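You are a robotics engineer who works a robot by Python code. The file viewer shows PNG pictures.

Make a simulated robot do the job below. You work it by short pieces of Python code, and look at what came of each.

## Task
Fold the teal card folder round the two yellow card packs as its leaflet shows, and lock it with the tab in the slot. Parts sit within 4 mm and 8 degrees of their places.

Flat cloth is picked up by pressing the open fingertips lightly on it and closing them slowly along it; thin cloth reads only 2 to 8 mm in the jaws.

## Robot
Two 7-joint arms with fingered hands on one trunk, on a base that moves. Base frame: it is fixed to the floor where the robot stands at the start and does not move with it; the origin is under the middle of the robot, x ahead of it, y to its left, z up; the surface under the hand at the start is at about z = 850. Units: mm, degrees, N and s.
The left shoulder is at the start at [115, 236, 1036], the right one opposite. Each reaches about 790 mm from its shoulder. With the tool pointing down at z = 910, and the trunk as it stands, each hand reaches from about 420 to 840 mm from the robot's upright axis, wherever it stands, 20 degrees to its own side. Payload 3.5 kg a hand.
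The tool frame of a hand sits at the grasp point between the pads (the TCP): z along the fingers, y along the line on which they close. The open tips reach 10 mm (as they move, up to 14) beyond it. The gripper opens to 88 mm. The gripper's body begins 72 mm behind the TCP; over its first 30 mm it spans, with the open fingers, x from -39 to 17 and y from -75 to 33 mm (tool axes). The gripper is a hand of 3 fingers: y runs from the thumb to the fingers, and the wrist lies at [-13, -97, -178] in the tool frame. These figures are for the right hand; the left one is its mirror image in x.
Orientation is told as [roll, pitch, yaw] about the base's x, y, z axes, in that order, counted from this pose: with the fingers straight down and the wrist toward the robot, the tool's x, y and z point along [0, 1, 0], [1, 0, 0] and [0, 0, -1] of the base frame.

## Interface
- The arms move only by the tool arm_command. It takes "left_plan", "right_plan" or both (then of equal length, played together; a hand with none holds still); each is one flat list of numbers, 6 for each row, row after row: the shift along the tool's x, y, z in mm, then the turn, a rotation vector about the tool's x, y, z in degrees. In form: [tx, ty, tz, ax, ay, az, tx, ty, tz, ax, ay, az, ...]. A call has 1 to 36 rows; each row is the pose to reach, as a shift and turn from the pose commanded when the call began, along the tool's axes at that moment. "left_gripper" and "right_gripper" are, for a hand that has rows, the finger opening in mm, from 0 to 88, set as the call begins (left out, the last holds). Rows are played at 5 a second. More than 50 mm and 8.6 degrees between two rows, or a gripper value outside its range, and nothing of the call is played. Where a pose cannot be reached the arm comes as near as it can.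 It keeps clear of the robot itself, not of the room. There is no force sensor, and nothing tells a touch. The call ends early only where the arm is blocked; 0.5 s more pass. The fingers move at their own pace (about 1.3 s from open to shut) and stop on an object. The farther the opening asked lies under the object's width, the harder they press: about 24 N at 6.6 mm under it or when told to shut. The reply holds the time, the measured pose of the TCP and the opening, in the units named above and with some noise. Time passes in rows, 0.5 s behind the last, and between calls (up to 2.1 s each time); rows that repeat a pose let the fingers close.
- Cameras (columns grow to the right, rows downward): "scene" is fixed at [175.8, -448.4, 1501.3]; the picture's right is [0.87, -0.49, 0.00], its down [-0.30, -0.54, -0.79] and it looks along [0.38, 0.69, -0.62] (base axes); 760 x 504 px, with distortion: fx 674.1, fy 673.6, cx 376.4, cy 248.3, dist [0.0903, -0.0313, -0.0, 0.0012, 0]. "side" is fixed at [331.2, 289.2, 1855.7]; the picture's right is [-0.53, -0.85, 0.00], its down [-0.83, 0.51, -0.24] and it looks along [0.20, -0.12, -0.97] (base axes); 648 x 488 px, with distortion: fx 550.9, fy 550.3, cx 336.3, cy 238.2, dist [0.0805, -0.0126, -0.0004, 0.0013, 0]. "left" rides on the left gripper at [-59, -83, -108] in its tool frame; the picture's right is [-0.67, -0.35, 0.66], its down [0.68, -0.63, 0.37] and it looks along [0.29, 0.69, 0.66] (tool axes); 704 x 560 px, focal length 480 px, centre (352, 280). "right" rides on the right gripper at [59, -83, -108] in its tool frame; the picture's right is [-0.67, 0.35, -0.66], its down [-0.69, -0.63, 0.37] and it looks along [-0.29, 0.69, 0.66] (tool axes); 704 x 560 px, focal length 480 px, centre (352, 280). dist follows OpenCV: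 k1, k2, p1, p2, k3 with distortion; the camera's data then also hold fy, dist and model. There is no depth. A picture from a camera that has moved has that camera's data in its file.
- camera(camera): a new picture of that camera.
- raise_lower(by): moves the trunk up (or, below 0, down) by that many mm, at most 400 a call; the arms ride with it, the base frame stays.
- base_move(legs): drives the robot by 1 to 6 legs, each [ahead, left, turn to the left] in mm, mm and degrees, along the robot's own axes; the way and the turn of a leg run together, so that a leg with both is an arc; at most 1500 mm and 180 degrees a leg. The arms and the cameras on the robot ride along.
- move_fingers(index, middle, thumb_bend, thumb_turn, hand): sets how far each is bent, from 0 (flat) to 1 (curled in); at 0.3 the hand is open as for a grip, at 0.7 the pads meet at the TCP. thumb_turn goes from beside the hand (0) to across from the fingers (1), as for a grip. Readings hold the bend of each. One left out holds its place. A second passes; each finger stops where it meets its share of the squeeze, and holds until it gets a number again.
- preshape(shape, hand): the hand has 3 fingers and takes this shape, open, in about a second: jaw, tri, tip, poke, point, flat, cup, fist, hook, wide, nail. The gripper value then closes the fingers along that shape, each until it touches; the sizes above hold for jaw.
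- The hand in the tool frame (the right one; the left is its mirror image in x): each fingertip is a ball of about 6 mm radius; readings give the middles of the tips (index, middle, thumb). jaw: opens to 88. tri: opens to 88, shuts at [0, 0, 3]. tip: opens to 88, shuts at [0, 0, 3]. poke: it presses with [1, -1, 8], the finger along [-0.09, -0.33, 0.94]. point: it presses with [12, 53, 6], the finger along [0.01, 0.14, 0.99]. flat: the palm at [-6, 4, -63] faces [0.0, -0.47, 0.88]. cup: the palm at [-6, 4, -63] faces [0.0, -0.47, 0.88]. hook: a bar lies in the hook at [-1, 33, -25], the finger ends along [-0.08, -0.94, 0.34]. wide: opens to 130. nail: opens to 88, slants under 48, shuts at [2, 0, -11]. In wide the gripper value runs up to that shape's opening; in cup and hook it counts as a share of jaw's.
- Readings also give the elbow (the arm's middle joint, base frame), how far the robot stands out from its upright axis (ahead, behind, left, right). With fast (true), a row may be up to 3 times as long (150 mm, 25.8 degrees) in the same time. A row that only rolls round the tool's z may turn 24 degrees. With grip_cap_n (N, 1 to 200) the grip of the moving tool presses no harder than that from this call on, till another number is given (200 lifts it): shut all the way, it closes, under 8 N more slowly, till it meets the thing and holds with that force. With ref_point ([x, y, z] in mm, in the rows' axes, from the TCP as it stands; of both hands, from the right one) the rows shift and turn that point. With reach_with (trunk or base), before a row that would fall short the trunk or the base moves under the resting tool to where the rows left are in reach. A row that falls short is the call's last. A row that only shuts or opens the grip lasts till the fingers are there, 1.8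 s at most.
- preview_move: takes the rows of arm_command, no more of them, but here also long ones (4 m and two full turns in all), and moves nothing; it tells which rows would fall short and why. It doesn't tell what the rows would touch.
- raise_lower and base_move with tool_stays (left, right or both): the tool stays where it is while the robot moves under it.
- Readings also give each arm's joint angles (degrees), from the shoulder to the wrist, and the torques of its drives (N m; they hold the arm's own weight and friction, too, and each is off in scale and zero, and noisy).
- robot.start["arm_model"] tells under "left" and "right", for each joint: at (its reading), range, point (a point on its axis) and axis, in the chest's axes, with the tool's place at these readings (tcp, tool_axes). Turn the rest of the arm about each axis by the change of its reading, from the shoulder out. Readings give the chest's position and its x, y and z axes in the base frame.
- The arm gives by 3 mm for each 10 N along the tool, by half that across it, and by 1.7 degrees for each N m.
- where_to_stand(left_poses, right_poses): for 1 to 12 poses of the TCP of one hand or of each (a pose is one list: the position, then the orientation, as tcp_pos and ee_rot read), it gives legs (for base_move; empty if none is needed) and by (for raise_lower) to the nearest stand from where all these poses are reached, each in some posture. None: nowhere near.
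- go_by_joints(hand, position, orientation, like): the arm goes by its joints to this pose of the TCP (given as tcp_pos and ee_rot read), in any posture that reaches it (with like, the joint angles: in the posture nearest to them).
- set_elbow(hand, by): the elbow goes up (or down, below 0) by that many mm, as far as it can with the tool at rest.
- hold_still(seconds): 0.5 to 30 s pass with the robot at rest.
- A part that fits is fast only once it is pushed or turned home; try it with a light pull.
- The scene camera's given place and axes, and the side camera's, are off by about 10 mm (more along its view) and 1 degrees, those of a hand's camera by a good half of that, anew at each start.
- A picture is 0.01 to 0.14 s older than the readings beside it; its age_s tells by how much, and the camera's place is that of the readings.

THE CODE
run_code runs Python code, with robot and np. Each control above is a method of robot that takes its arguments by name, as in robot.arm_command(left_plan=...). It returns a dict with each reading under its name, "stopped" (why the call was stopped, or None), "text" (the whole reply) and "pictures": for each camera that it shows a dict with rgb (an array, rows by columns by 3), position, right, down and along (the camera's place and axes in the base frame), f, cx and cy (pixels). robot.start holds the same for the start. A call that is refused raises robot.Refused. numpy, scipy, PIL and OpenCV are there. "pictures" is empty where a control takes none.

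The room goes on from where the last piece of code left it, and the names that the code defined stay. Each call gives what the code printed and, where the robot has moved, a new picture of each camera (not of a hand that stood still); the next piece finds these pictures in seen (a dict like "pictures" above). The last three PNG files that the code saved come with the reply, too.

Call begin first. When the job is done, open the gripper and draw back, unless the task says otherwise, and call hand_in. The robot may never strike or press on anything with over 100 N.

Request:
begin()

```text
The code runs in /workdir/runs/start0.
time_s: 0.0
left_tcp_pos: [446.5, 343.7, 1113.6]
left_ee_rot: [0.0, 0.1, 0.0]
left_finger_gap: 87.3
left_shape: jaw
left_bend: [0.3, 0.3, 0.3, 0.97]
left_fingertips: [[-4.8, 48.2, 1.9], [8.9, 49.7, 2.8], [0.7, -50.5, 1.8]]
left_joint angles: [72.9, 106.1, -11.6, 114.8, 137.7, -112.4, 76.6]
left_joint torques: [5.08, 6.52, 4.75, -1.82, -0.18, 0.19, -0.03]
left_elbow: [164.5, 516.7, 1137.5]
right_tcp_pos: [557.9, -136.9, 1064.1]
right_ee_rot: [0.0, 0.1, 0.0]
right_finger_gap: 87.3
right_shape: jaw
right_bend: [0.3, 0.3, 0.3, 0.97]
right_fingertips: [[4.9, 49.6, 2.1], [-9.0, 50.0, 2.8], [-0.4, -49.9, 0.7]]
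right_joint angles: [124.2, 68.2, -73.5, 106.3, -128.5, 103.6, -145.5]
right_joint torques: [9.79, 1.76, 7.28, -1.74, -0.35, -0.2, 0.03]
right_elbow: [334.0, -399.8, 1180.1]
trunk travel left (down, up): [-125.0, 330.0]
robot x, y, heading: [4.7, 4.1, 0.0]
stands out: [622.0, 238.0, 588.0, 462.0]
chest position: [58.8, 0.7, 1038.3]
chest axes: [[0.9585, -0.0002, -0.2851], [0.0, 1.0, -0.0007], [0.2851, 0.0007, 0.9585]]
at 0 s; pictures: scene, right, left, side
```

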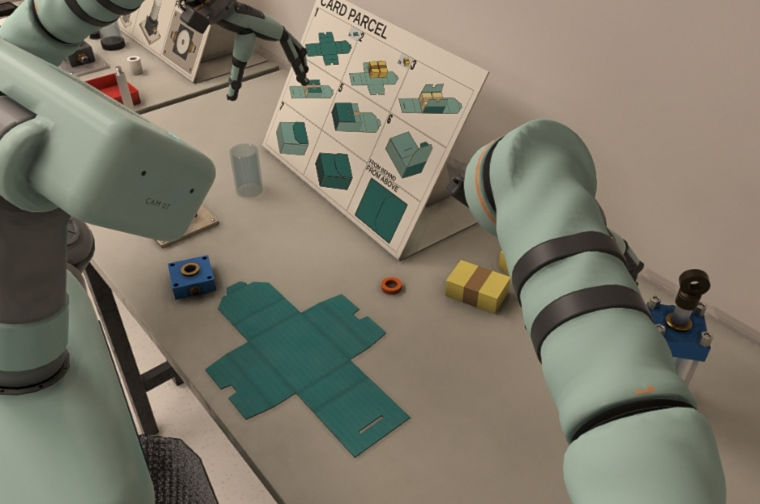

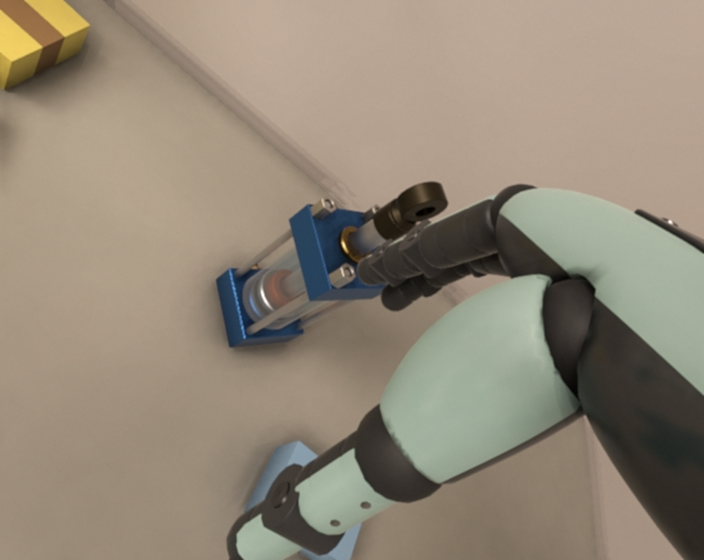

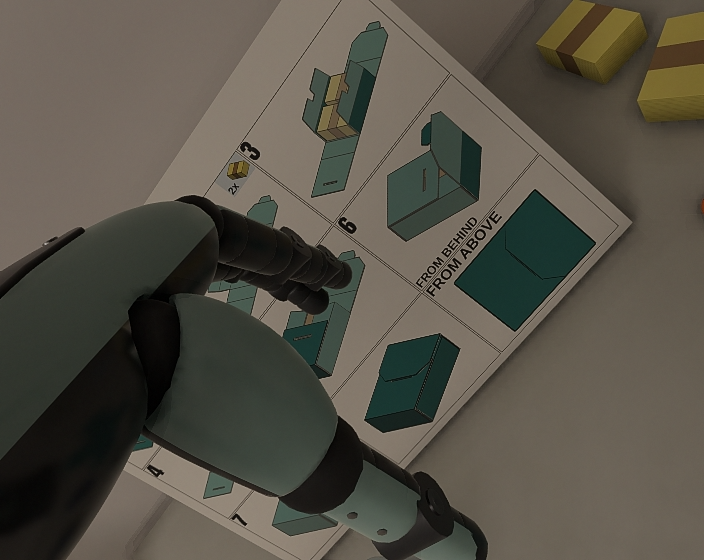

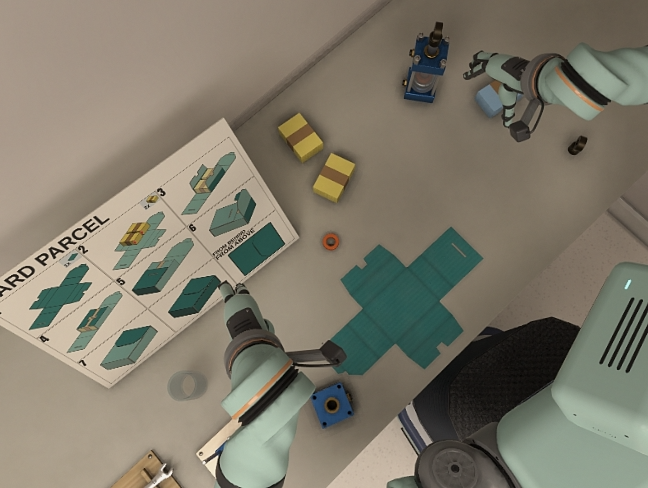

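```python
import numpy as np, cv2, json
from PIL import Image
print(robot.start.keys())
P=robot.start['pictures']
for k,v in P.items():
    print(k,{a:(b if a!='rgb' else b.shape) for a,b in v.items()})
print(robot.start['arm_model'])
def crop(pic,box,s,name):
    im=pic['rgb'] if isinstance(pic,dict) else pic
    x0,y0,x1,y1=box
    c=cv2.resize(im[y0:y1,x0:x1],None,fx=s,fy=s,interpolation=cv2.INTER_CUBIC)
    Image.fromarray(c).save(name)
crop(P['scene'],(250,0,500,270),4,'a.png')
crop(P['side'],(0,110,310,400),4,'b.png')
crop(P['left'],(200,0,640,560),2,'c.png')
```

```text
dict_keys(['stopped', 'text', 'time_s', 'left_tcp_pos', 'left_ee_rot', 'left_finger_gap', 'left_shape', 'left_bend', 'left_fingertips', 'left_joint angles', 'left_joint torques', 'left_elbow', 'right_tcp_pos', 'right_ee_rot', 'right_finger_gap', 'right_shape', 'right_bend', 'right_fingertips', 'right_joint angles', 'right_joint torques', 'right_elbow', 'trunk travel left (down, up)', 'robot x, y, heading', 'stands out', 'chest position', 'chest axes', 'pictures', 'arm_model'])
scene {'position': array([ 175.8, -448.4, 1501.3]), 'right': array([ 0.8728, -0.488 ,  0.    ]), 'down': array([-0.3018, -0.5398, -0.7859]), 'along': array([ 0.3835,  0.6859, -0.6184]), 'f': 674.1, 'cx': 376.4, 'cy': 248.3, 'fy': 673.6, 'dist': array([ 0.0903, -0.0313, -0.    ,  0.0012,  0.    ]), 'model': 'radial', 'age_s': 0.041, 'rgb': (504, 760, 3)}
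right {'position': array([ 477.1,  -78.7, 1171.2]), 'right': array([ 0.3491, -0.6703,  0.6548]), 'down': array([-0.6298, -0.6853, -0.3657]), 'along': array([ 0.694 , -0.2846, -0.6614]), 'f': 480.1, 'cx': 352.0, 'cy': 280.0, 'age_s': 0.046, 'rgb': (560, 704, 3)}
left {'position': array([ 364.8,  285.3, 1223.1]), 'right': array([-0.3486, -0.6712, -0.6542]), 'down': array([-0.6306,  0.6843, -0.366 ]), 'along': array([ 0.6934,  0.285 , -0.6618]), 'f': 480.1, 'cx': 352.0, 'cy': 280.0, 'age_s': 0.046, 'rgb': (560, 704, 3)}
side {'position': array([ 331.2,  289.2, 1855.7]), 'right': array([-0.5275, -0.8495,  0.    ]), 'down': array([-0.8257,  0.5127, -0.2352]), 'along': array([ 0.1998, -0.1241, -0.9719]), 'f': 550.9, 'cx': 336.3, 'cy': 238.2, 'fy': 550.3, 'dist': array([ 0.0805, -0.0126, -0.0004,  0.0013,  0.    ]), 'model': 'radial', 'age_s': 0.037, 'rgb': (488, 648, 3)}
{'left': {'at': [72.9, 106.09, -11.57, 114.77, 137.72, -112.42, 76.61], 'range': [[-66.0, 170.0], [-23.0, 147.0], [-147.0, 147.0], [2.0, 144.0], [-164.0, 164.0], [-164.0, 164.0], [-172.0, 172.0]], 'point': [[35.8, 172.3, 0.5], [54.7, 235.5, 14.0], [56.3, 321.9, 40.3], [73.6, 515.9, 125.8], [118.8, 479.3, 202.1], [201.5, 354.9, 326.5], [245.9, 354.9, 293.9]], 'axis': [[0.0013, -0.9551, -0.2962], [0.2907, -0.283, 0.914], [-0.017, -0.9566, -0.2908], [0.8789, 0.1244, -0.4605], [-0.4257, 0.6401, -0.6396], [-0.9014, -0.2012, -0.3834], [-0.8063, -0.0011, 0.5916]], 'slides': [False, False, False, False, False, False, False], 'tcp': [345.5, 342.4, 184.0], 'tool_axes': [[-0.001, 1.0, 0.0005], [0.9577, 0.0008, 0.2879], [0.2879, 0.0008, -0.9577]]}, 'right': {'at': [124.22, 68.16, -73.45, 106.26, -128.49, 103.6, -145.5], 'range': [[-66.0, 170.0], [-23.0, 147.0], [-147.0, 147.0], [2.0, 144.0], [-164.0, 164.0], [-164.0, 164.0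], [-172.0, 172.0]], 'point': [[35.8, -173.8, 0.2], [52.2, -232.0, 30.0], [99.0, -289.6, 81.4], [221.5, -401.8, 214.4], [266.1, -329.3, 258.7], [322.5, -151.0, 311.5], [366.8, -150.9, 278.9]], 'axis': [[-0.0009, -0.9555, 0.2948], [0.5655, -0.2437, -0.7879], [0.5186, -0.6378, 0.5694], [-0.7247, 0.0255, 0.6886], [0.2904, 0.9175, 0.2717], [0.1123, 0.7142, -0.6909], [0.8058, 0.0008, -0.5921]], 'slides': [False, False, False, False, False, False, False], 'tcp': [466.4, -138.1, 169.0], 'tool_axes': [[-0.0005, 1.0, 0.0007], [0.9579, 0.0003, 0.2872], [0.2872, 0.0008, -0.9579]]}}
at 0 s; pictures: a.png, b.png, c.png
```

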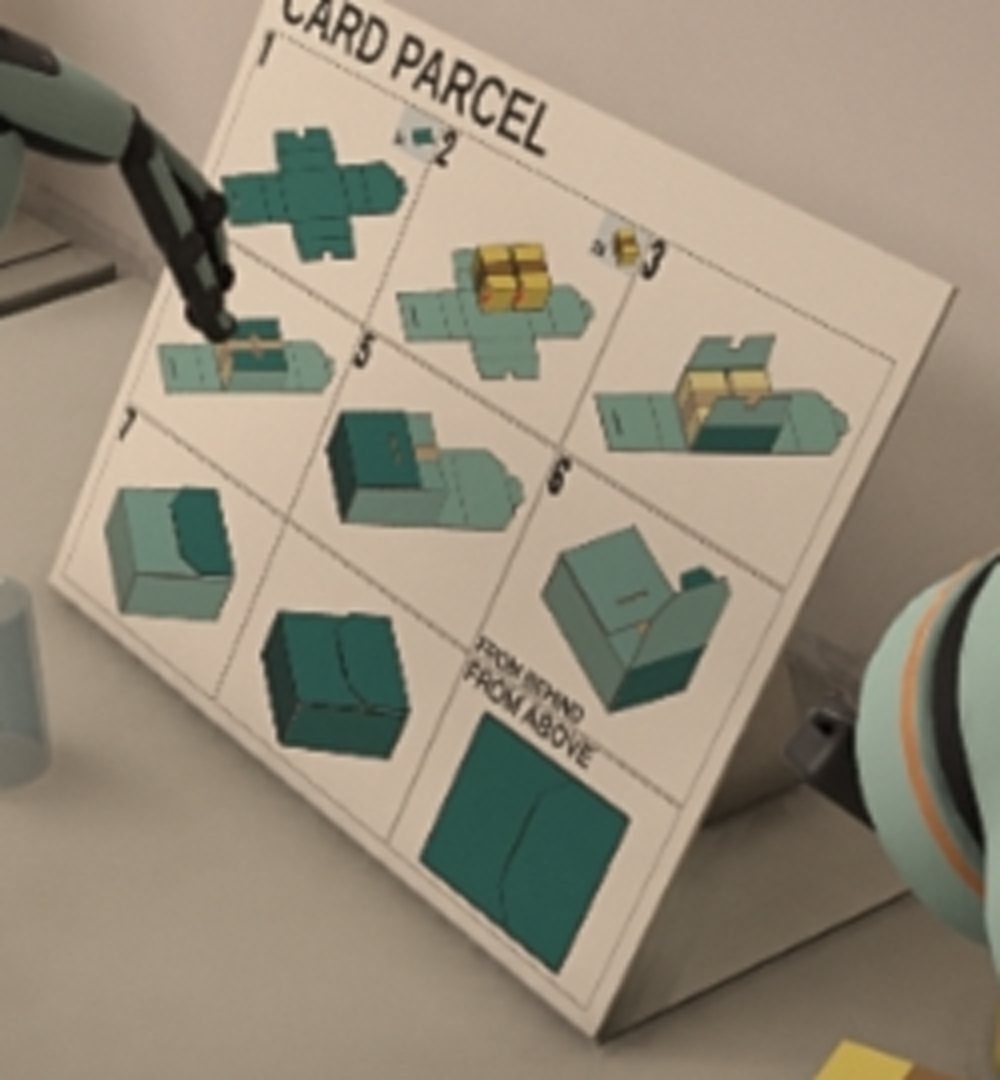

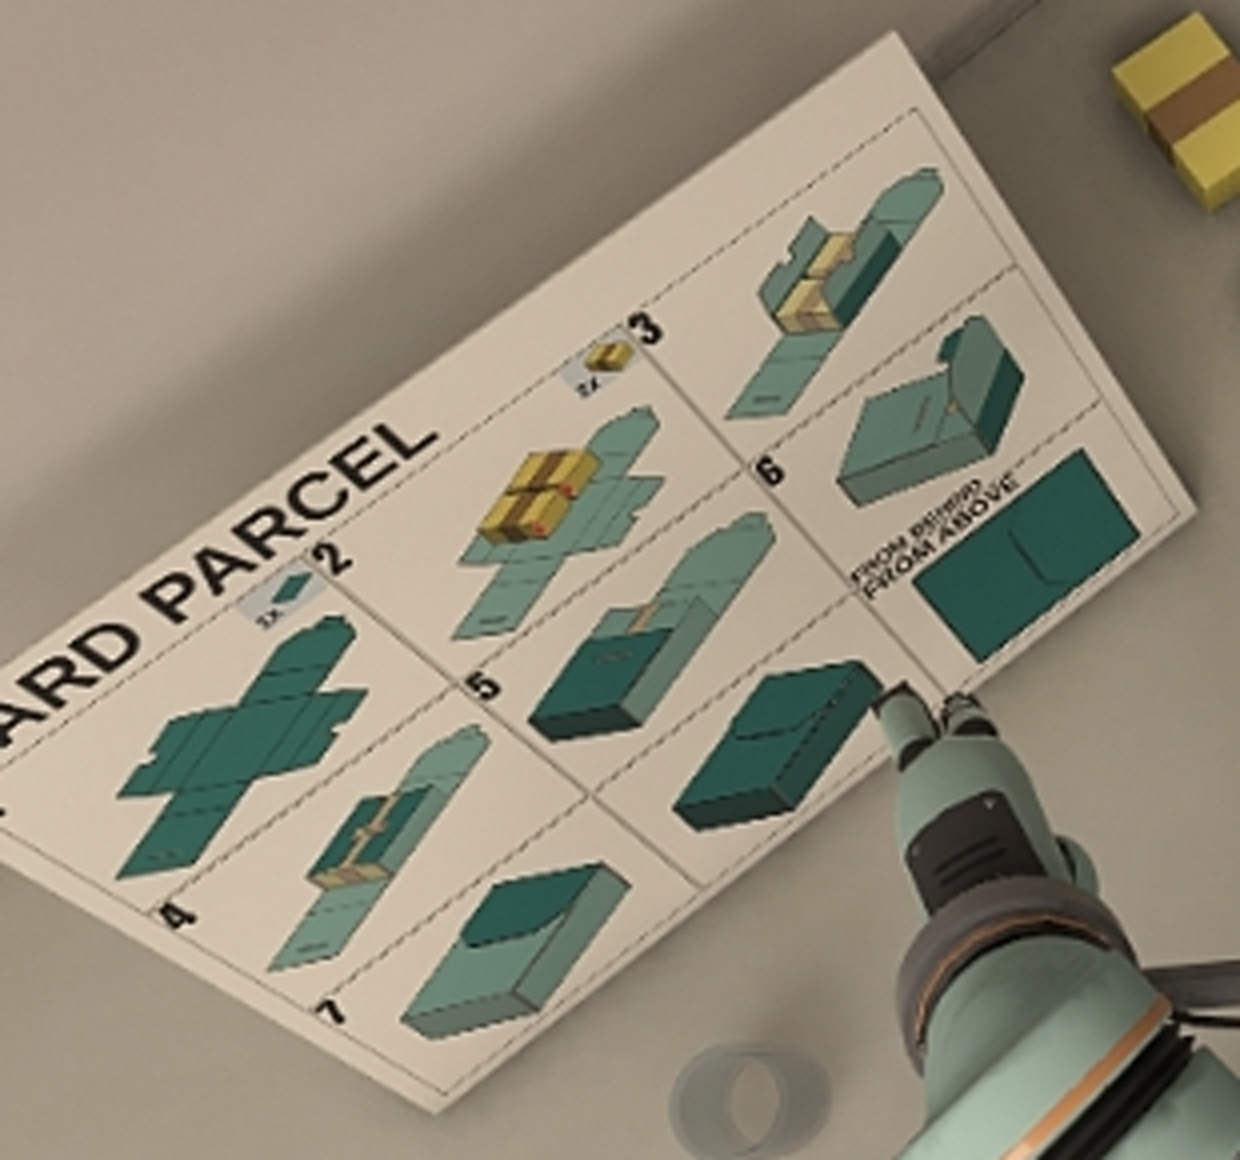

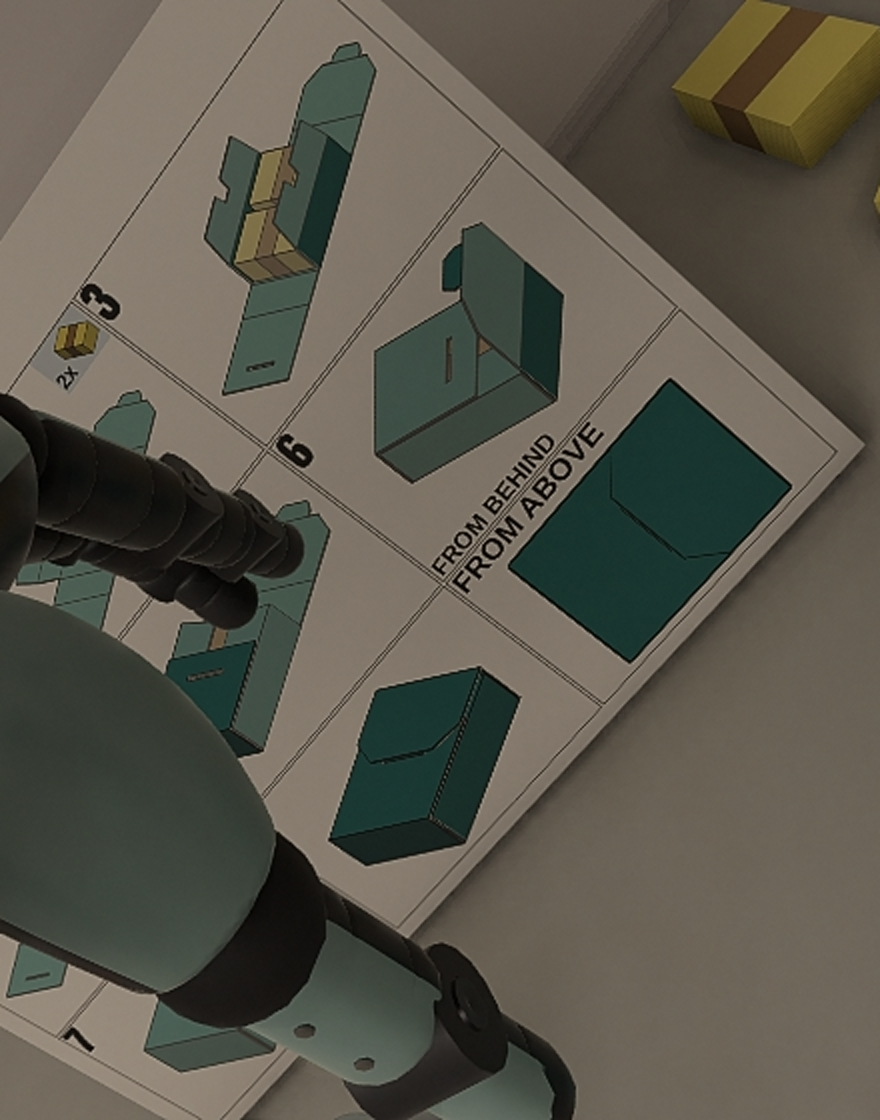

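```python
from scipy.spatial.transform import Rotation as Rot
R0=np.array([[0,1,0],[1,0,0],[0,0,-1.]]).T
def rpy2R(r): return Rot.from_euler('xyz',r,degrees=True).as_matrix()@R0
def R2rpy(R): return Rot.from_matrix(R@R0.T).as_euler('xyz',degrees=True)
def camK(p):
    K=np.array([[p['f'],0,p['cx']],[0,p.get('fy',p['f']),p['cy']],[0,0,1.]])
    d=np.array(p.get('dist',np.zeros(5)),float)
    Rc=np.array([p['right'],p['down'],p['along']],float)
    return K,d,Rc,np.array(p['position'],float)
def ray(p,uv):
    K,d,Rc,c=camK(p)
    n=cv2.undistortPoints(np.array(uv,float).reshape(-1,1,2),K,d).reshape(-1,2)
    v=np.c_[n,np.ones(len(n))]@Rc
    return c,v/np.linalg.norm(v,axis=1)[:,None]
def bp(p,uv,z):
    c,v=ray(p,uv)
    t=(z-c[2])/v[:,2]
    return (c+v*t[:,None]).squeeze()
def proj(p,X):
    K,d,Rc,c=camK(p)
    X=np.array(X,float).reshape(-1,3)
    Y=(X-c)@Rc.T
    uv,_=cv2.projectPoints(Y,np.zeros(3),np.zeros(3),K,d)
    return uv.reshape(-1,2).squeeze()
def tri(obs):
    A=np.zeros((3,3));b=np.zeros(3)
    for p,uv in obs:
        c,v=ray(p,uv);v=v[0]
        M=np.eye(3)-np.outer(v,v);A+=M;b+=M@c
    X=np.linalg.solve(A,b)
    return X,[np.round(proj(p,X)-np.array(uv),1) for p,uv in obs]
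def ortho(p,xr,yr,z,s=3,name=None,grid=20):
    # top view: image up=+x, image left=+y
    xs=np.arange(xr[1],xr[0],-1/s);ys=np.arange(yr[1],yr[0],-1/s)
    X,Y=np.meshgrid(xs,ys,indexing='ij')
    uv=proj(p,np.c_[X.ravel(),Y.ravel(),np.full(X.size,z)]).astype(np.float32)
    im=cv2.remap(p['rgb'],uv[:,0].reshape(X.shape),uv[:,1].reshape(X.shape),cv2.INTER_CUBIC)
    im=np.ascontiguousarray(im)
    if grid:
        for x in np.arange(np.ceil(xr[0]/grid)*grid,xr[1],grid):
            r=int(round((xr[1]-x)*s));cv2.line(im,(0,r),(12,r),(255,255,0),1);cv2.putText(im,str(int(x)),(14,r+4),0,0.4,(255,255,0),1)
        for y in np.arange(np.ceil(yr[0]/grid)*grid,yr[1],grid):
            c=int(round((yr[1]-y)*s));cv2.line(im,(c,0),(c,12),(255,255,0),1);cv2.putText(im,str(int(y)),(c-12,24),0,0.4,(255,255,0),1)
    if name: Image.fromarray(im).save(name)
    return im
np.set_printoptions(precision=1,suppress=True,linewidth=160)
for a,b in [((356,456),(483,259)),((409,418),(453,227)),((246,419),(426,369)),((206,369),(463,334)),((345,294),(340,277)),((385,332),(379,244))]:
    print(tri([(P['scene'],a),(P['side'],b)]))
ortho(P['side'],(200,800),(-250,450),850,1.6,'a.png',50)
ortho(P['scene'],(200,800),(-250,450),850,1.6,'b.png',50)
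```

```text
(array([367.1, -47.3, 860.3]), [array([-5.8,  1.6]), array([-1.1, -3.4])])
(array([444.3, -34.7, 863.1]), [array([-4.4,  1.3]), array([-0.7, -2.8])])
(array([273.8, 134.2, 773.5]), [array([-22.,   4.]), array([ -5. , -14.6])])
(array([266. ,  82. , 935.2]), [array([ 7.1, -1.6]), array([2. , 4.4])])
(array([476.4, 193. , 861.1]), [array([-4.5,  1.2]), array([-0.9, -3.5])])
(array([489.4,  99.3, 862.2]), [array([-3.7,  1.1]), array([-0.6, -2.7])])
at 0 s; pictures: a.png, b.png
```

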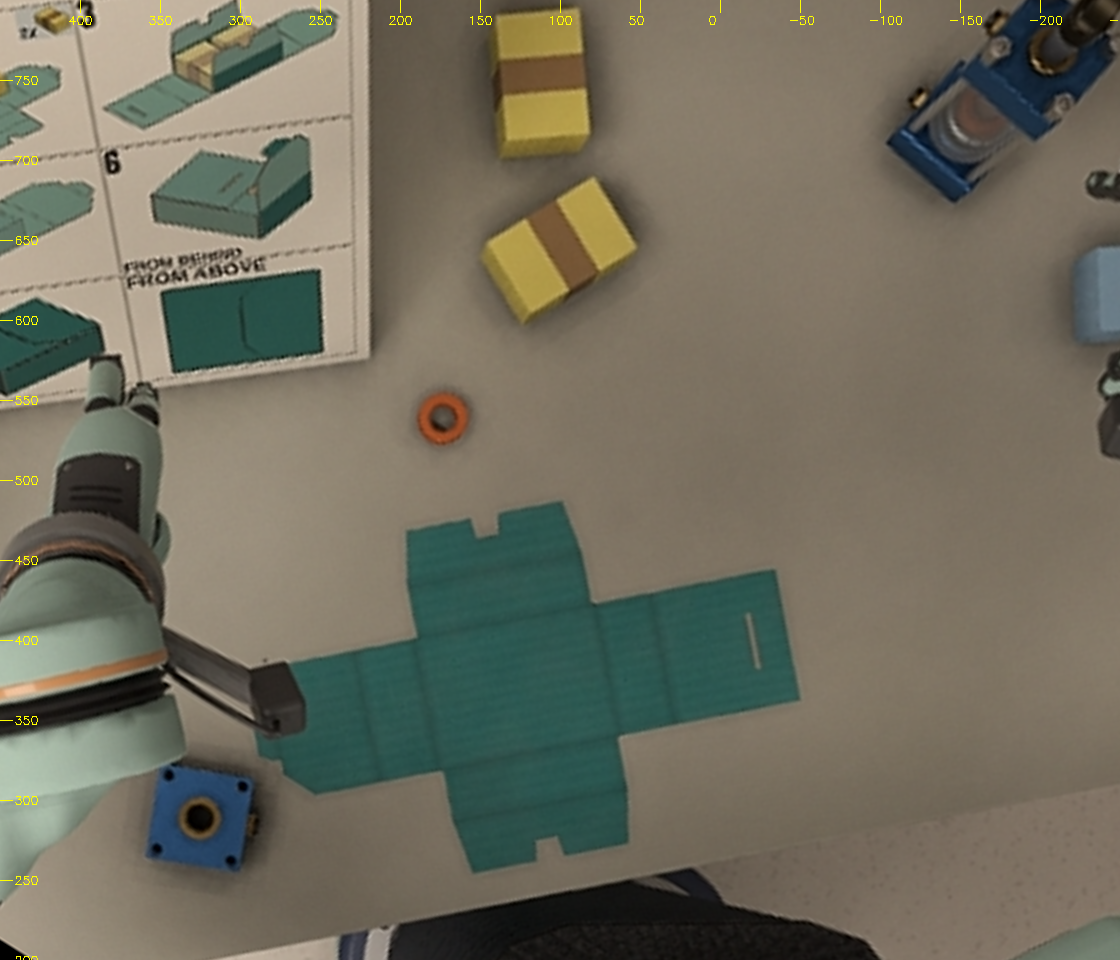

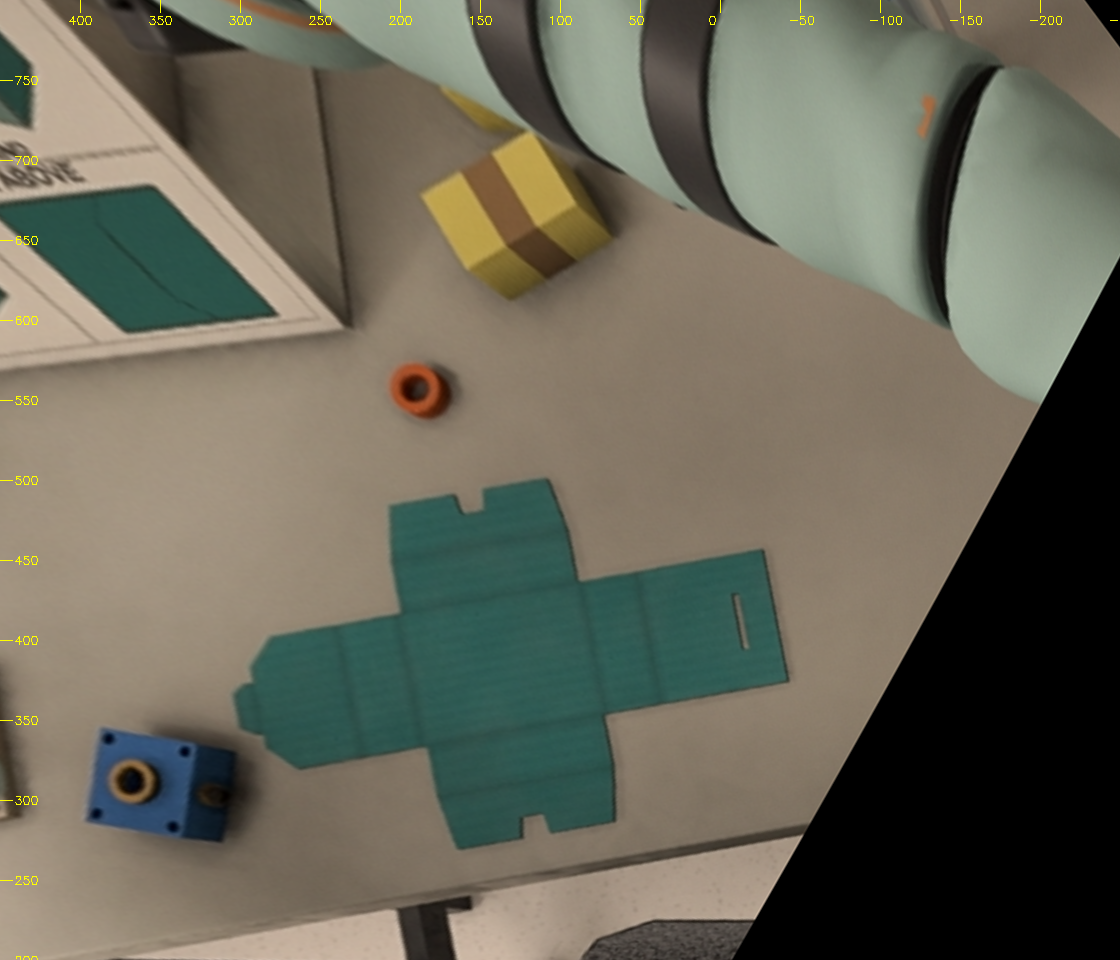

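```python
class S: pass
st=S(); st.r=robot.start; st.cmd={}
for h in ('left','right'):
    st.cmd[h]=(np.array(robot.start[h+'_tcp_pos'],float),rpy2R([0,0,0]))
LOG=[]
def meas(h,r=None):
    r=r or st.r
    return np.array(r[h+'_tcp_pos'],float),rpy2R(r[h+'_ee_rot'])
def sync(h): st.cmd[h]=meas(h)
def show(r=None,hs=('left','right')):
    r=r or st.r
    print('t',r['time_s'],'stopped',r['stopped'])
    for h in hs:
        print(' ',h,r[h+'_tcp_pos'],r[h+'_ee_rot'],'gap',r[h+'_finger_gap'],'cmd',st.cmd[h][0],R2rpy(st.cmd[h][1]),'J',r[h+'_joint angles'])
def interp(p0,Ra,p1,Rb,step=35,astep=7.5,n=None):
    rv=Rot.from_matrix(Ra.T@Rb).as_rotvec()
    if n is None: n=max(1,int(np.ceil(max(np.linalg.norm(p1-p0)/step,np.degrees(np.linalg.norm(rv))/astep))))
    return [(p0+(p1-p0)*k/n,Ra@Rot.from_rotvec(rv*k/n).as_matrix()) for k in range(1,n+1)]
def rows(h,poses):
    p0,Ra=st.cmd[h];out=[]
    for p,R in poses:
        out+=list(Ra.T@(np.array(p,float)-p0))+list(np.degrees(Rot.from_matrix(Ra.T@R).as_rotvec()))
    return [float(x) for x in out]
def path(h,wps,step=35,astep=7.5):
    p,R=st.cmd[h];out=[]
    for w in wps:
        p1=np.array(w[0],float) if w[0] is not None else p
        R1=R if w[1] is None else (w[1] if np.ndim(w[1])==2 else rpy2R(w[1]))
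        out+=interp(p,R,p1,R1,w[2] if len(w)>2 else step,astep);p,R=p1,R1
    return out
def play(left=None,right=None,lg=None,rg=None,quiet=False,**kw):
    pl={'left':left,'right':right};pl={k:list(v) for k,v in pl.items() if v}
    n=max(len(v) for v in pl.values())
    for v in pl.values(): v+=[v[-1]]*(n-len(v))
    for i in range(0,n,36):
        a=dict(kw)
        for h,v in pl.items():
            a[h+'_plan']=rows(h,v[i:i+36])
            g=lg if h=='left' else rg
            if g is not None and i==0: a[h+'_gripper']=float(g)
        r=robot.arm_command(**a);st.r=r;LOG.append(r['text'])
        for h,v in pl.items(): st.cmd[h]=v[i:i+36][-1]
        if r['stopped']:
            print('STOPPED',r['text'])
            for h in pl: sync(h)
            break
    if not quiet: show(hs=list(pl))
    return st.r
def go(h,*wps,g=None,step=35,quiet=False,**kw):
    ps=path(h,wps,step)
    return play(**{h:ps,h[0]+'g':g},quiet=quiet,**kw)
def prev(h,*wps):
    p,R=st.cmd[h];ps=[]
    for w in wps:
        p=np.array(w[0],float) if w[0] is not None else p
        R=R if w[1] is None else (w[1] if np.ndim(w[1])==2 else rpy2R(w[1]));ps.append((p,R))
    r=robot.preview_move(**{h+'_plan':rows(h,ps)});print(r['text']);return r
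def cam(c):
    return robot.camera(camera=c)['pictures'][c]
for a,b in [((400,259),(299,238)),((489,72),(223,118)),((262,145),(109,388))]:
    print(tri([(P['scene'],a),(P['side'],b)]))
print(tri([(P['left'],(632,222)),(P['side'],(299,238))]))
for h in ('left','right'):
    p,R=meas(h);c=P[h]
    print(h,R.T@(c['position']-p));
    with np.printoptions(precision=4): print(np.array([c['right'],c['down'],c['along']])@R)
```

```text
(array([579.7, 218.2, 864.9]), [array([-5.4,  1.6]), array([-0.9, -4.4])])
(array([ 727. ,  237.3, 1118.6]), [array([-4.1,  2. ]), array([-0.5, -4.2])])
(array([523.2, 627.6, 871.7]), [array([-4.7,  0.9]), array([-1.1, -5.2])])
(array([572.4, 218.5, 858.4]), [array([-3.3,  1.5]), array([ 1.3, -0.2])])
left [ -58.4  -81.9 -109.4]
[[-0.6712 -0.3475  0.6548]
 [ 0.6843 -0.63    0.3671]
 [ 0.285   0.6946  0.6606]]
right [  58.2  -81.  -107. ]
[[-0.6703  0.348  -0.6554]
 [-0.6853 -0.6292  0.3668]
 [-0.2846  0.6952  0.6602]]
at 0 s; pictures: none, as the robot has not moved
```

```python
go('left',([470,510,1140],None))
L1=cam('left')
def rectleaf(p,name,s=2.6):
    o=np.array([520,628,860.]);u=np.array([575,218,860.])-o;v=np.array([722,237,1114.])-np.array([575,218,860.])
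    W=np.linalg.norm(u);H=np.linalg.norm(v);u/=W;v/=H
    a,b=np.meshgrid(np.arange(0,W,1/s),np.arange(H,0,-1/s))
    X=o+a[...,None]*u+b[...,None]*v
    uv=proj(p,X.reshape(-1,3)).astype(np.float32)
    im=cv2.remap(p['rgb'],uv[:,0].reshape(a.shape),uv[:,1].reshape(a.shape),cv2.INTER_CUBIC)
    im=np.clip(im.astype(float)*1.6,0,255).astype(np.uint8)
    Image.fromarray(im).save(name)
rectleaf(L1,'a.png',3.2)
```

```text
t 2.2 stopped None
  left [468.1, 510.3, 1140.4] [-0.1, 0.1, 0.0] gap 87.3 cmd [ 470.  510. 1140.] [0. 0. 0.] J [67.3, 115.9, -20.7, 83.6, 141.3, -102.3, 35.3]
at 2 s; pictures: scene, left, side, a.png
```

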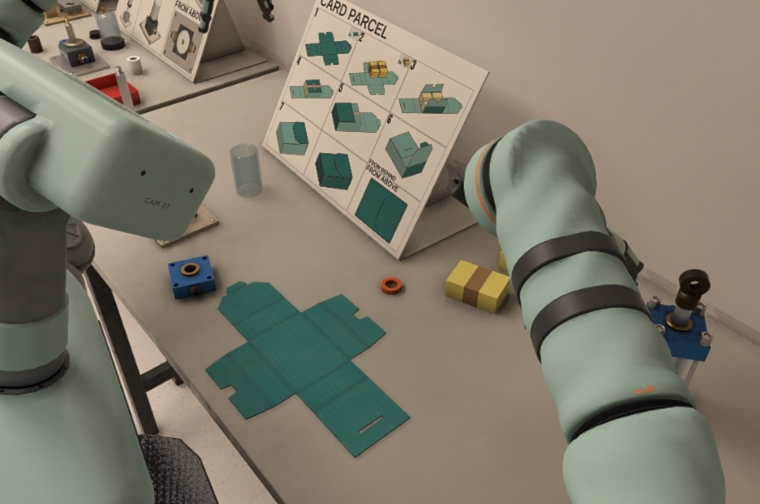

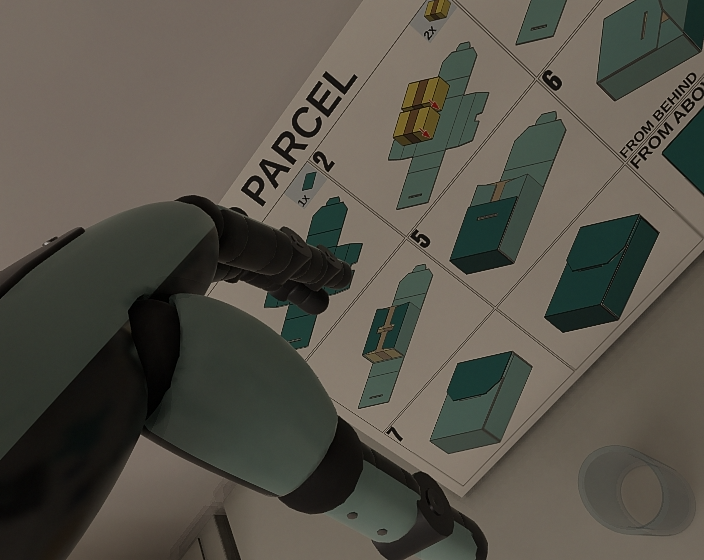

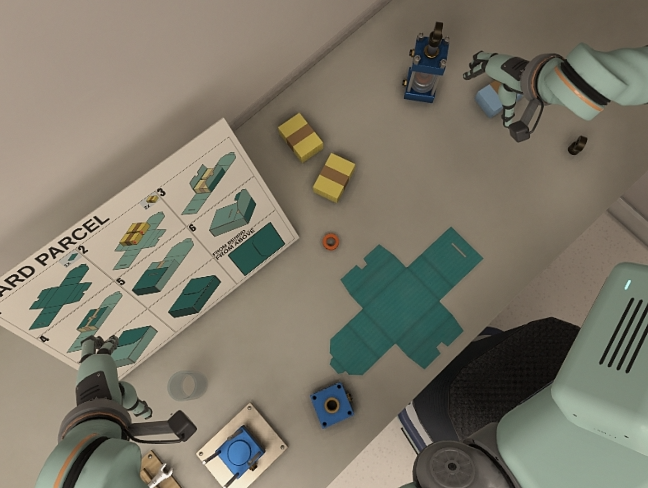

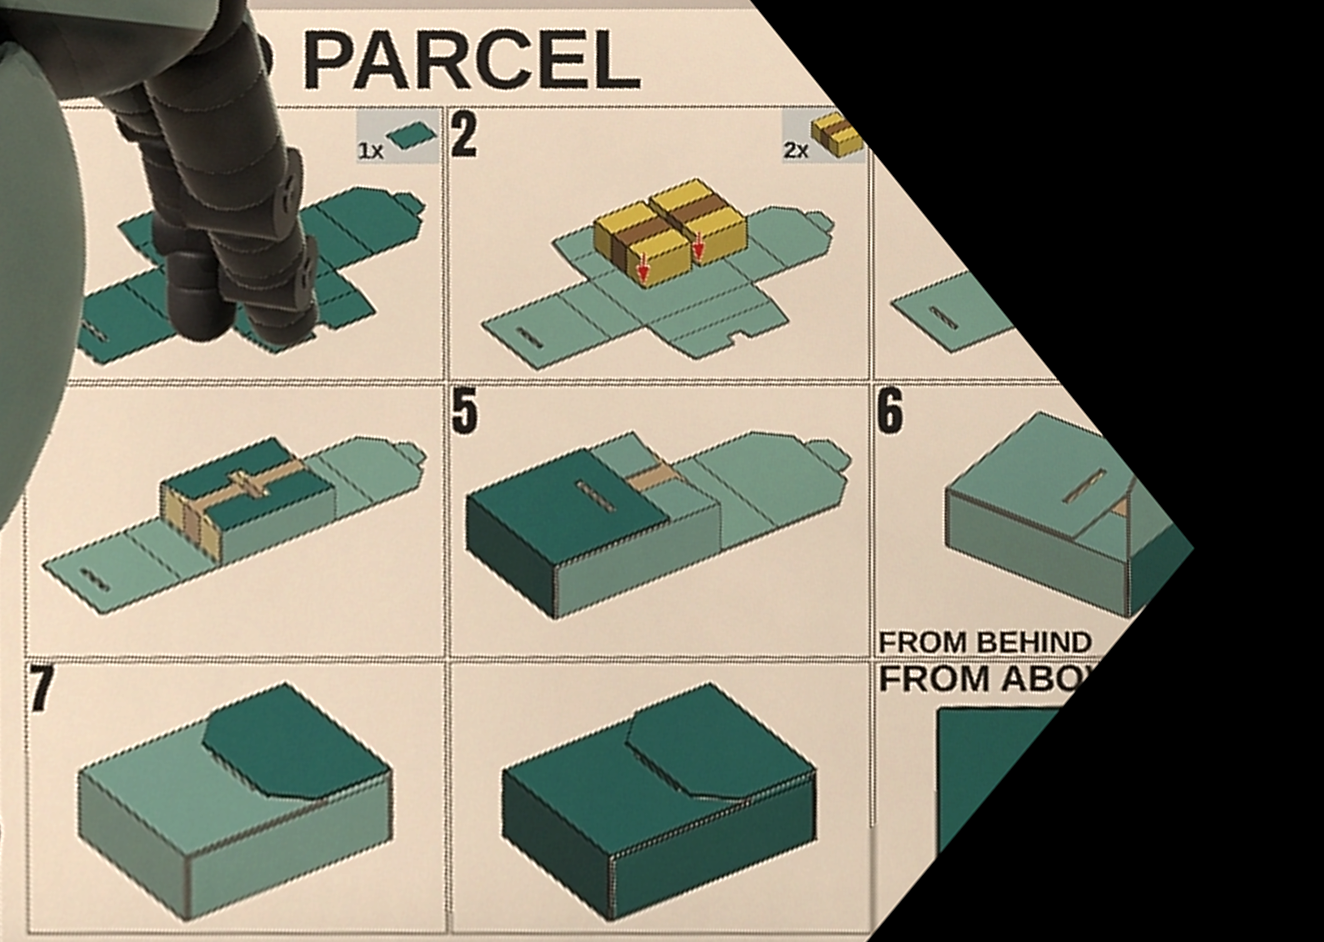

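```python
go('left',([450,370,1140],None),quiet=True)
L2=cam('left');rectleaf(L2,'a.png',3.2)
r=robot.base_move(legs=[[-160,0,0],[0,30,10]]);st.r=r;print(r['text'])
sync('left');sync('right')
```

```text
time_s: 7.1
left_tcp_pos: [214.5, 472.8, 1139.7]
left_ee_rot: [-0.1, 0.0, 10.1]
left_finger_gap: 87.3
left_shape: jaw
left_bend: [0.3, 0.3, 0.3, 0.97]
left_fingertips: [[-4.8, 48.2, 1.9], [8.9, 49.7, 2.8], [0.7, -50.5, 1.8]]
left_joint angles: [76.0, 103.9, -10.7, 107.4, 141.4, -120.9, 75.4]
left_joint torques: [5.8, 6.24, 4.6, -1.34, -0.08, 0.2, -0.03]
left_elbow: [-82.7, 567.5, 1133.8]
right_tcp_pos: [411.1, -6.7, 1064.0]
right_ee_rot: [-0.1, 0.2, 10.0]
right_finger_gap: 87.4
right_shape: jaw
right_bend: [0.3, 0.3, 0.3, 0.97]
right_fingertips: [[4.9, 49.6, 2.1], [-9.0, 50.0, 2.8], [-0.4, -49.9, 0.7]]
right_joint angles: [124.1, 68.1, -73.5, 106.2, -128.5, 103.5, -145.5]
right_joint torques: [9.02, 2.54, 7.14, -1.3, -0.31, -0.23, 0.08]
right_elbow: [236.4, -305.4, 1181.3]
trunk travel left (down, up): [-126.0, 329.0]
robot x, y, heading: [-162.5, 31.0, 10.1]
stands out: [622.0, 244.0, 584.0, 462.0]
chest position: [-104.5, 41.2, 1039.3]
chest axes: [[0.9441, 0.167, -0.2843], [-0.1744, 0.9847, -0.0007], [0.2798, 0.0502, 0.9587]]
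at 7 s; pictures: scene, right, left, side, a.png
```

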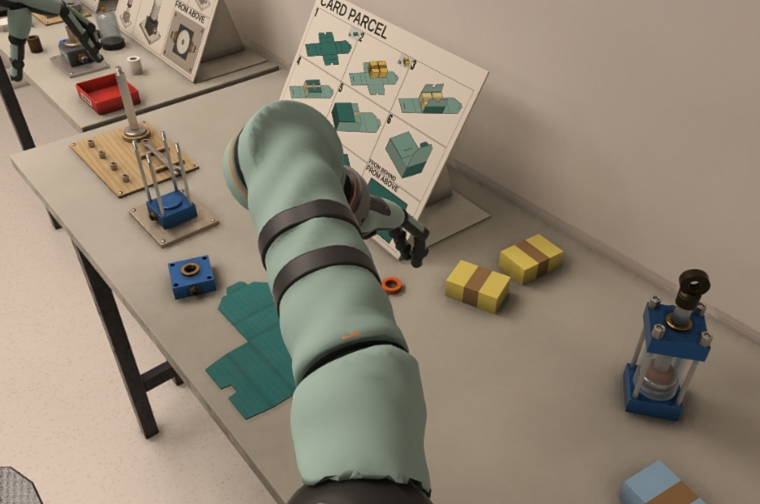

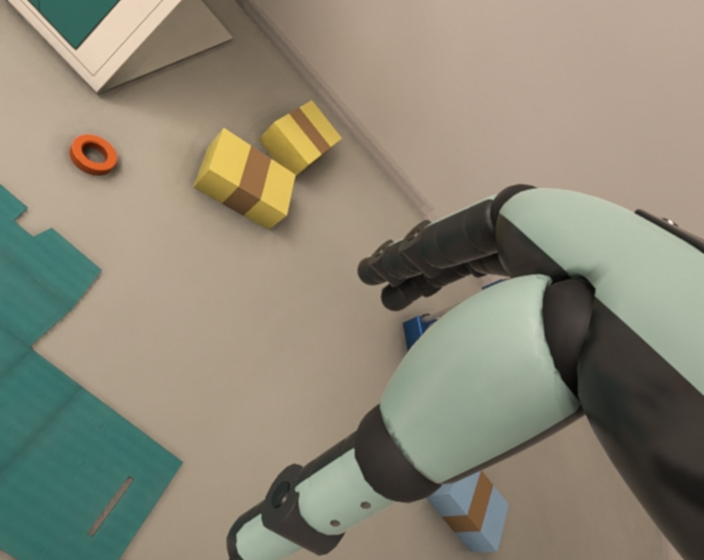

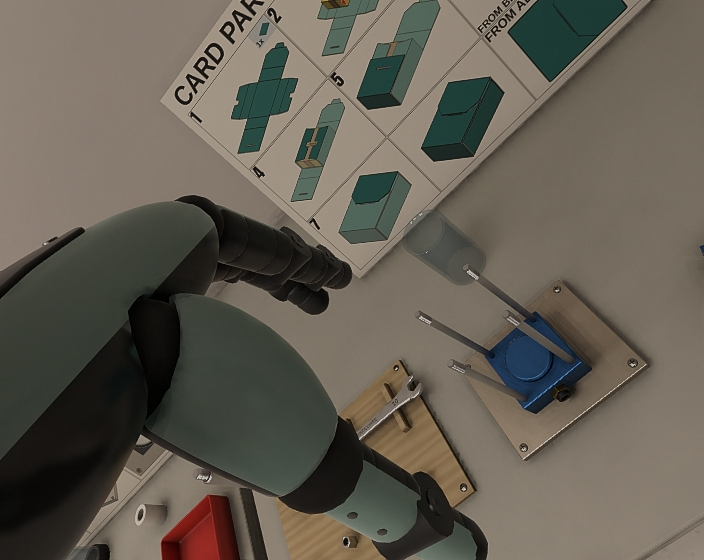

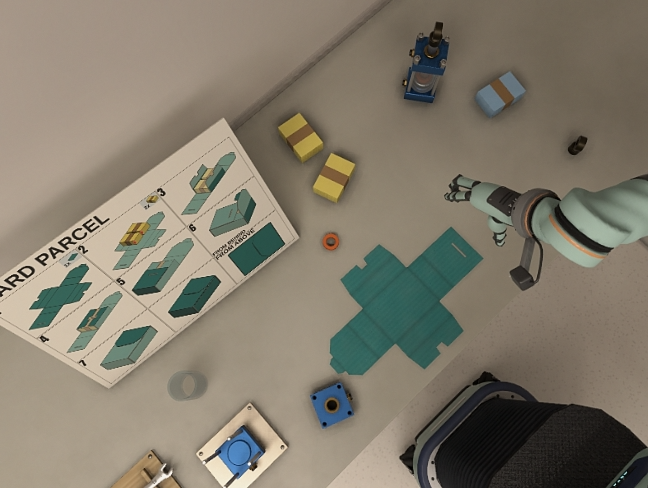

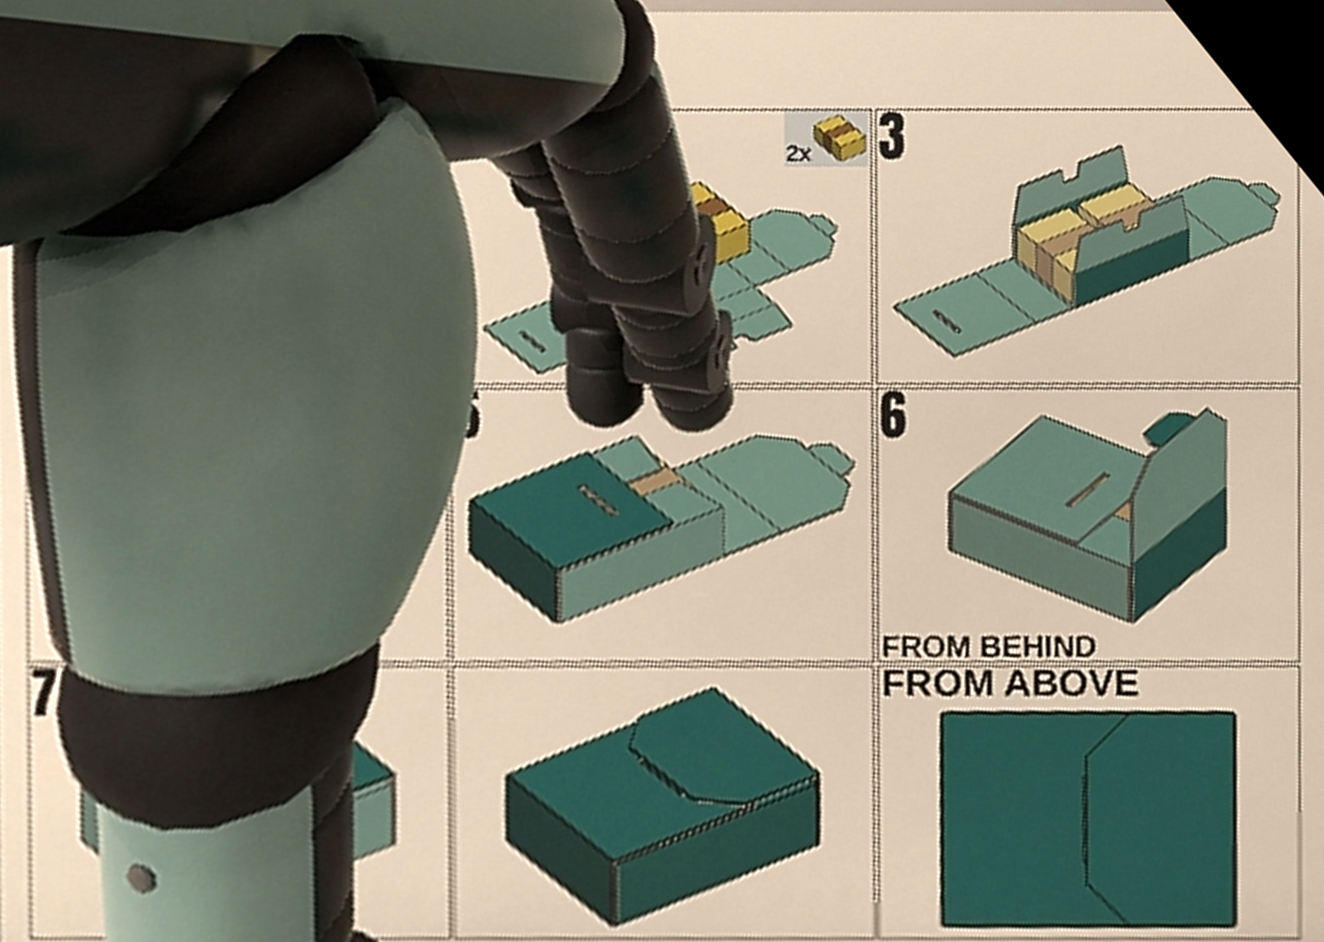

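```python
MOUNT={}
for h in ('left','right'):
    p,R=meas(h,robot.start);c=P[h]
    Rc=np.array([c['right'],c['down'],c['along']])@R
    U,_,Vt=np.linalg.svd(Rc);MOUNT[h]=(np.array([59 if h=='right' else -59,-83,-108.]),U@Vt)
def lookpose(h,target,dist,R,uv):
    if np.ndim(R)==1: R=rpy2R(R)
    m,Rc=MOUNT[h]
    v=np.array([(uv[0]-352)/480,(uv[1]-280)/480,1]);v/=np.linalg.norm(v)
    d=R@(Rc.T@v)
    return np.array(target,float)-d*dist-R@m,R
PICS={}
def snap(c,key):
    r=robot.camera(camera=c);p=dict(r['pictures'][c]);p['cam']=c
    if c in('left','right'):
        p['tcp']=meas(c,r) if c+'_tcp_pos' in r else meas(c)
    PICS[key]=p;return p
for k in P: PICS['s_'+k]=dict(P[k],cam=k)
C0=np.array([378,125,852.])
views=[([0,15,10],360,(190,230)),([0,15,45],360,(190,230)),([0,10,-15],360,(190,230))]
for v in views:
    p,R=lookpose('right',C0,v[1],v[0],v[2]);print(p);prev('right',(p,R))
r=robot.camera(camera='right');print(r.keys())
```

```text
[ 305.7   47.9 1059.2]
every row is in reach
right fingertips at the last pose, as now bent (base frame): [[350.0, 60.0, 1046.0], [353.0, 46.0, 1045.0], [257.0, 38.0, 1073.0]]
[ 363.    20.4 1059.2]
right hand would fall short: row 1 (row 1: joint 7 at its end (1 is at the shoulder); short by 9.0 mm and 6.0 degrees; another posture of the arm reaches the last pose; with reach_with the robot looks for a place from which the rows are in reach)
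right fingertips at the last pose, as now bent (base frame): [[392.0, 56.0, 1046.0], [402.0, 47.0, 1045.0], [328.0, -15.0, 1073.0]]
[ 262.8   90.2 1051. ]
every row is in reach
right fingertips at the last pose, as now bent (base frame): [[310.0, 82.0, 1042.0], [307.0, 68.0, 1041.0], [214.0, 102.0, 1060.0]]
dict_keys(['stopped', 'text', 'taken', 'pictures'])
at 7 s; pictures: scene, side
```

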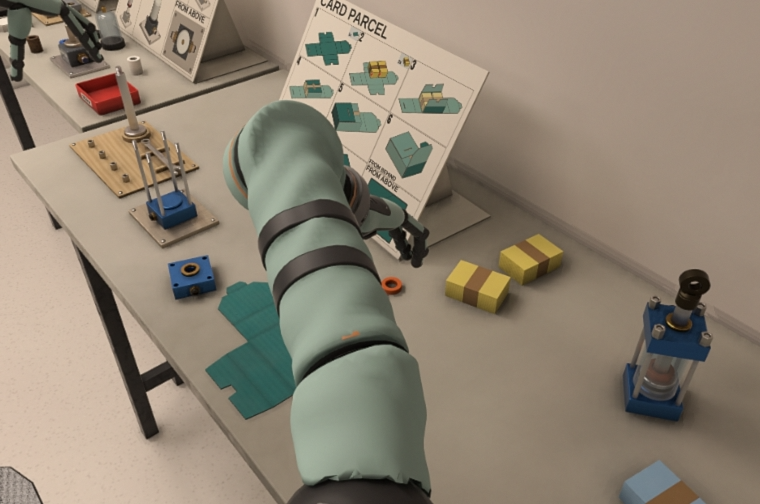

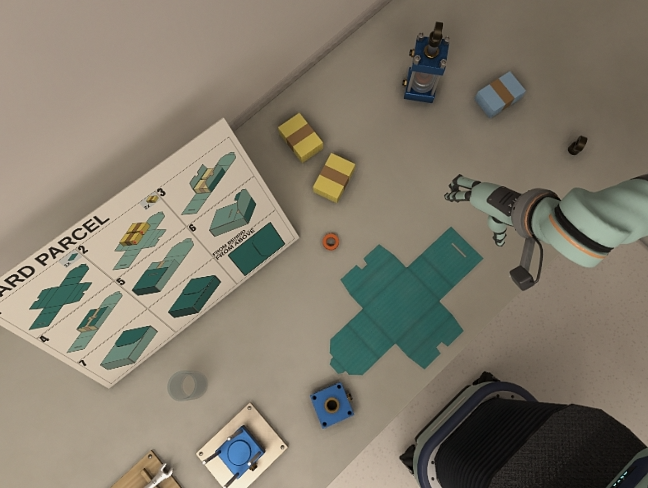

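```python
from scipy.optimize import least_squares
AM=robot.start['arm_model']
def chest(r=None):
    r=r or st.r
    A=np.array(r['chest axes'],float).T;U,_,Vt=np.linalg.svd(A)
    return np.array(r['chest position'],float),U@Vt
def fk(h,q,ch=None,full=False):
    m=AM[h];R=np.eye(3);t=np.zeros(3);pts=[]
    for a,p,d in zip(m['axis'],m['point'],np.array(q)-np.array(m['at'])):
        a=np.array(a)/np.linalg.norm(a);p=np.array(p)
        pts.append(R@p+t)
        Rj=Rot.from_rotvec(a*np.radians(d)).as_matrix()
        t=t+R@(p-Rj@p);R=R@Rj
    cp,cR=ch or chest()
    A=np.array(m['tool_axes']).T;U,_,Vt=np.linalg.svd(A)
    out=cp+cR@(R@np.array(m['tcp'])+t),cR@R@(U@Vt)
    if full: return out+([cp+cR@p for p in pts],)
    return out
def ik(h,p,R,q0,ch=None,w=0.02):
    ch=ch or chest();rg=np.array(AM[h]['range'])
    def f(q):
        a,b=fk(h,q,ch)
        return np.r_[a-p,3*np.degrees(Rot.from_matrix(b.T@R).as_rotvec()),w*(q-q0)]
    s=least_squares(f,np.clip(q0,rg[:,0]+1,rg[:,1]-1),bounds=(rg[:,0],rg[:,1]))
    return s.x,np.linalg.norm(s.fun[:6])
for h in ('left','right'):
    a,b=fk(h,st.r[h+'_joint angles']);print(a,R2rpy(b),st.r[h+'_tcp_pos'])
def snap(c,key):
    r=robot.camera(camera=c);p=dict(r['pictures'][c]);p['cam']=c
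    if c in('left','right'): p['tcp']=meas(c);p['cmd']=st.cmd[c]
    PICS[key]=p;return p
def save(p,name,g=1.0,s=1):
    im=p['rgb'] if isinstance(p,dict) else p
    if s!=1: im=cv2.resize(im,None,fx=s,fy=s,interpolation=cv2.INTER_CUBIC)
    Image.fromarray(np.clip(im*float(g),0,255).astype(np.uint8)).save(name)
for i,v in enumerate([([0,15,10],360,(190,230)),([0,10,-15],380,(190,200)),([0,15,32],330,(170,220))]):
    p,R=lookpose('right',C0,v[1],v[0],v[2]);go('right',(p,R));c=snap('right','r%d'%i);save(c,'abc'[i]+'.png')
    pp,RR=c['tcp'];print(RR.T@(c['position']-pp))
```

```text
[ 211.4  471.8 1143.4] [-0.1 -0.1 10.1] [214.5, 472.8, 1139.7]
[ 407.7   -8.3 1067.7] [-0.  -0.1 10.1] [411.1, -6.7, 1064.0]
t 9.1 stopped None
  right [305.9, 47.4, 1061.5] [0.0, 14.8, 10.0] gap 87.4 cmd [ 305.7   47.9 1059.2] [ 0. 15. 10.] J [129.8, 58.7, -71.9, 108.6, -118.0, 116.2, -138.8]
[  59.1  -82.4 -107.2]
t 10.4 stopped None
  right [235.7, 81.5, 1061.7] [0.3, 9.9, -14.8] gap 87.4 cmd [ 236.5   81.3 1060.7] [  0.  10. -15.] J [138.8, 48.1, -73.3, 113.7, -121.8, 130.6, -107.4]
[  58.4  -80.5 -107.8]
t 12.4 stopped None
  right [358.8, 23.2, 1032.9] [0.0, 14.8, 32.2] gap 87.4 cmd [ 359.4   23.9 1032.5] [ 0. 15. 32.] J [120.8, 63.3, -71.0, 104.0, -113.5, 102.8, -164.4]
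[  57.2  -82.3 -108. ]
at 12 s; pictures: scene, right, side, a.png, b.png, c.png
```

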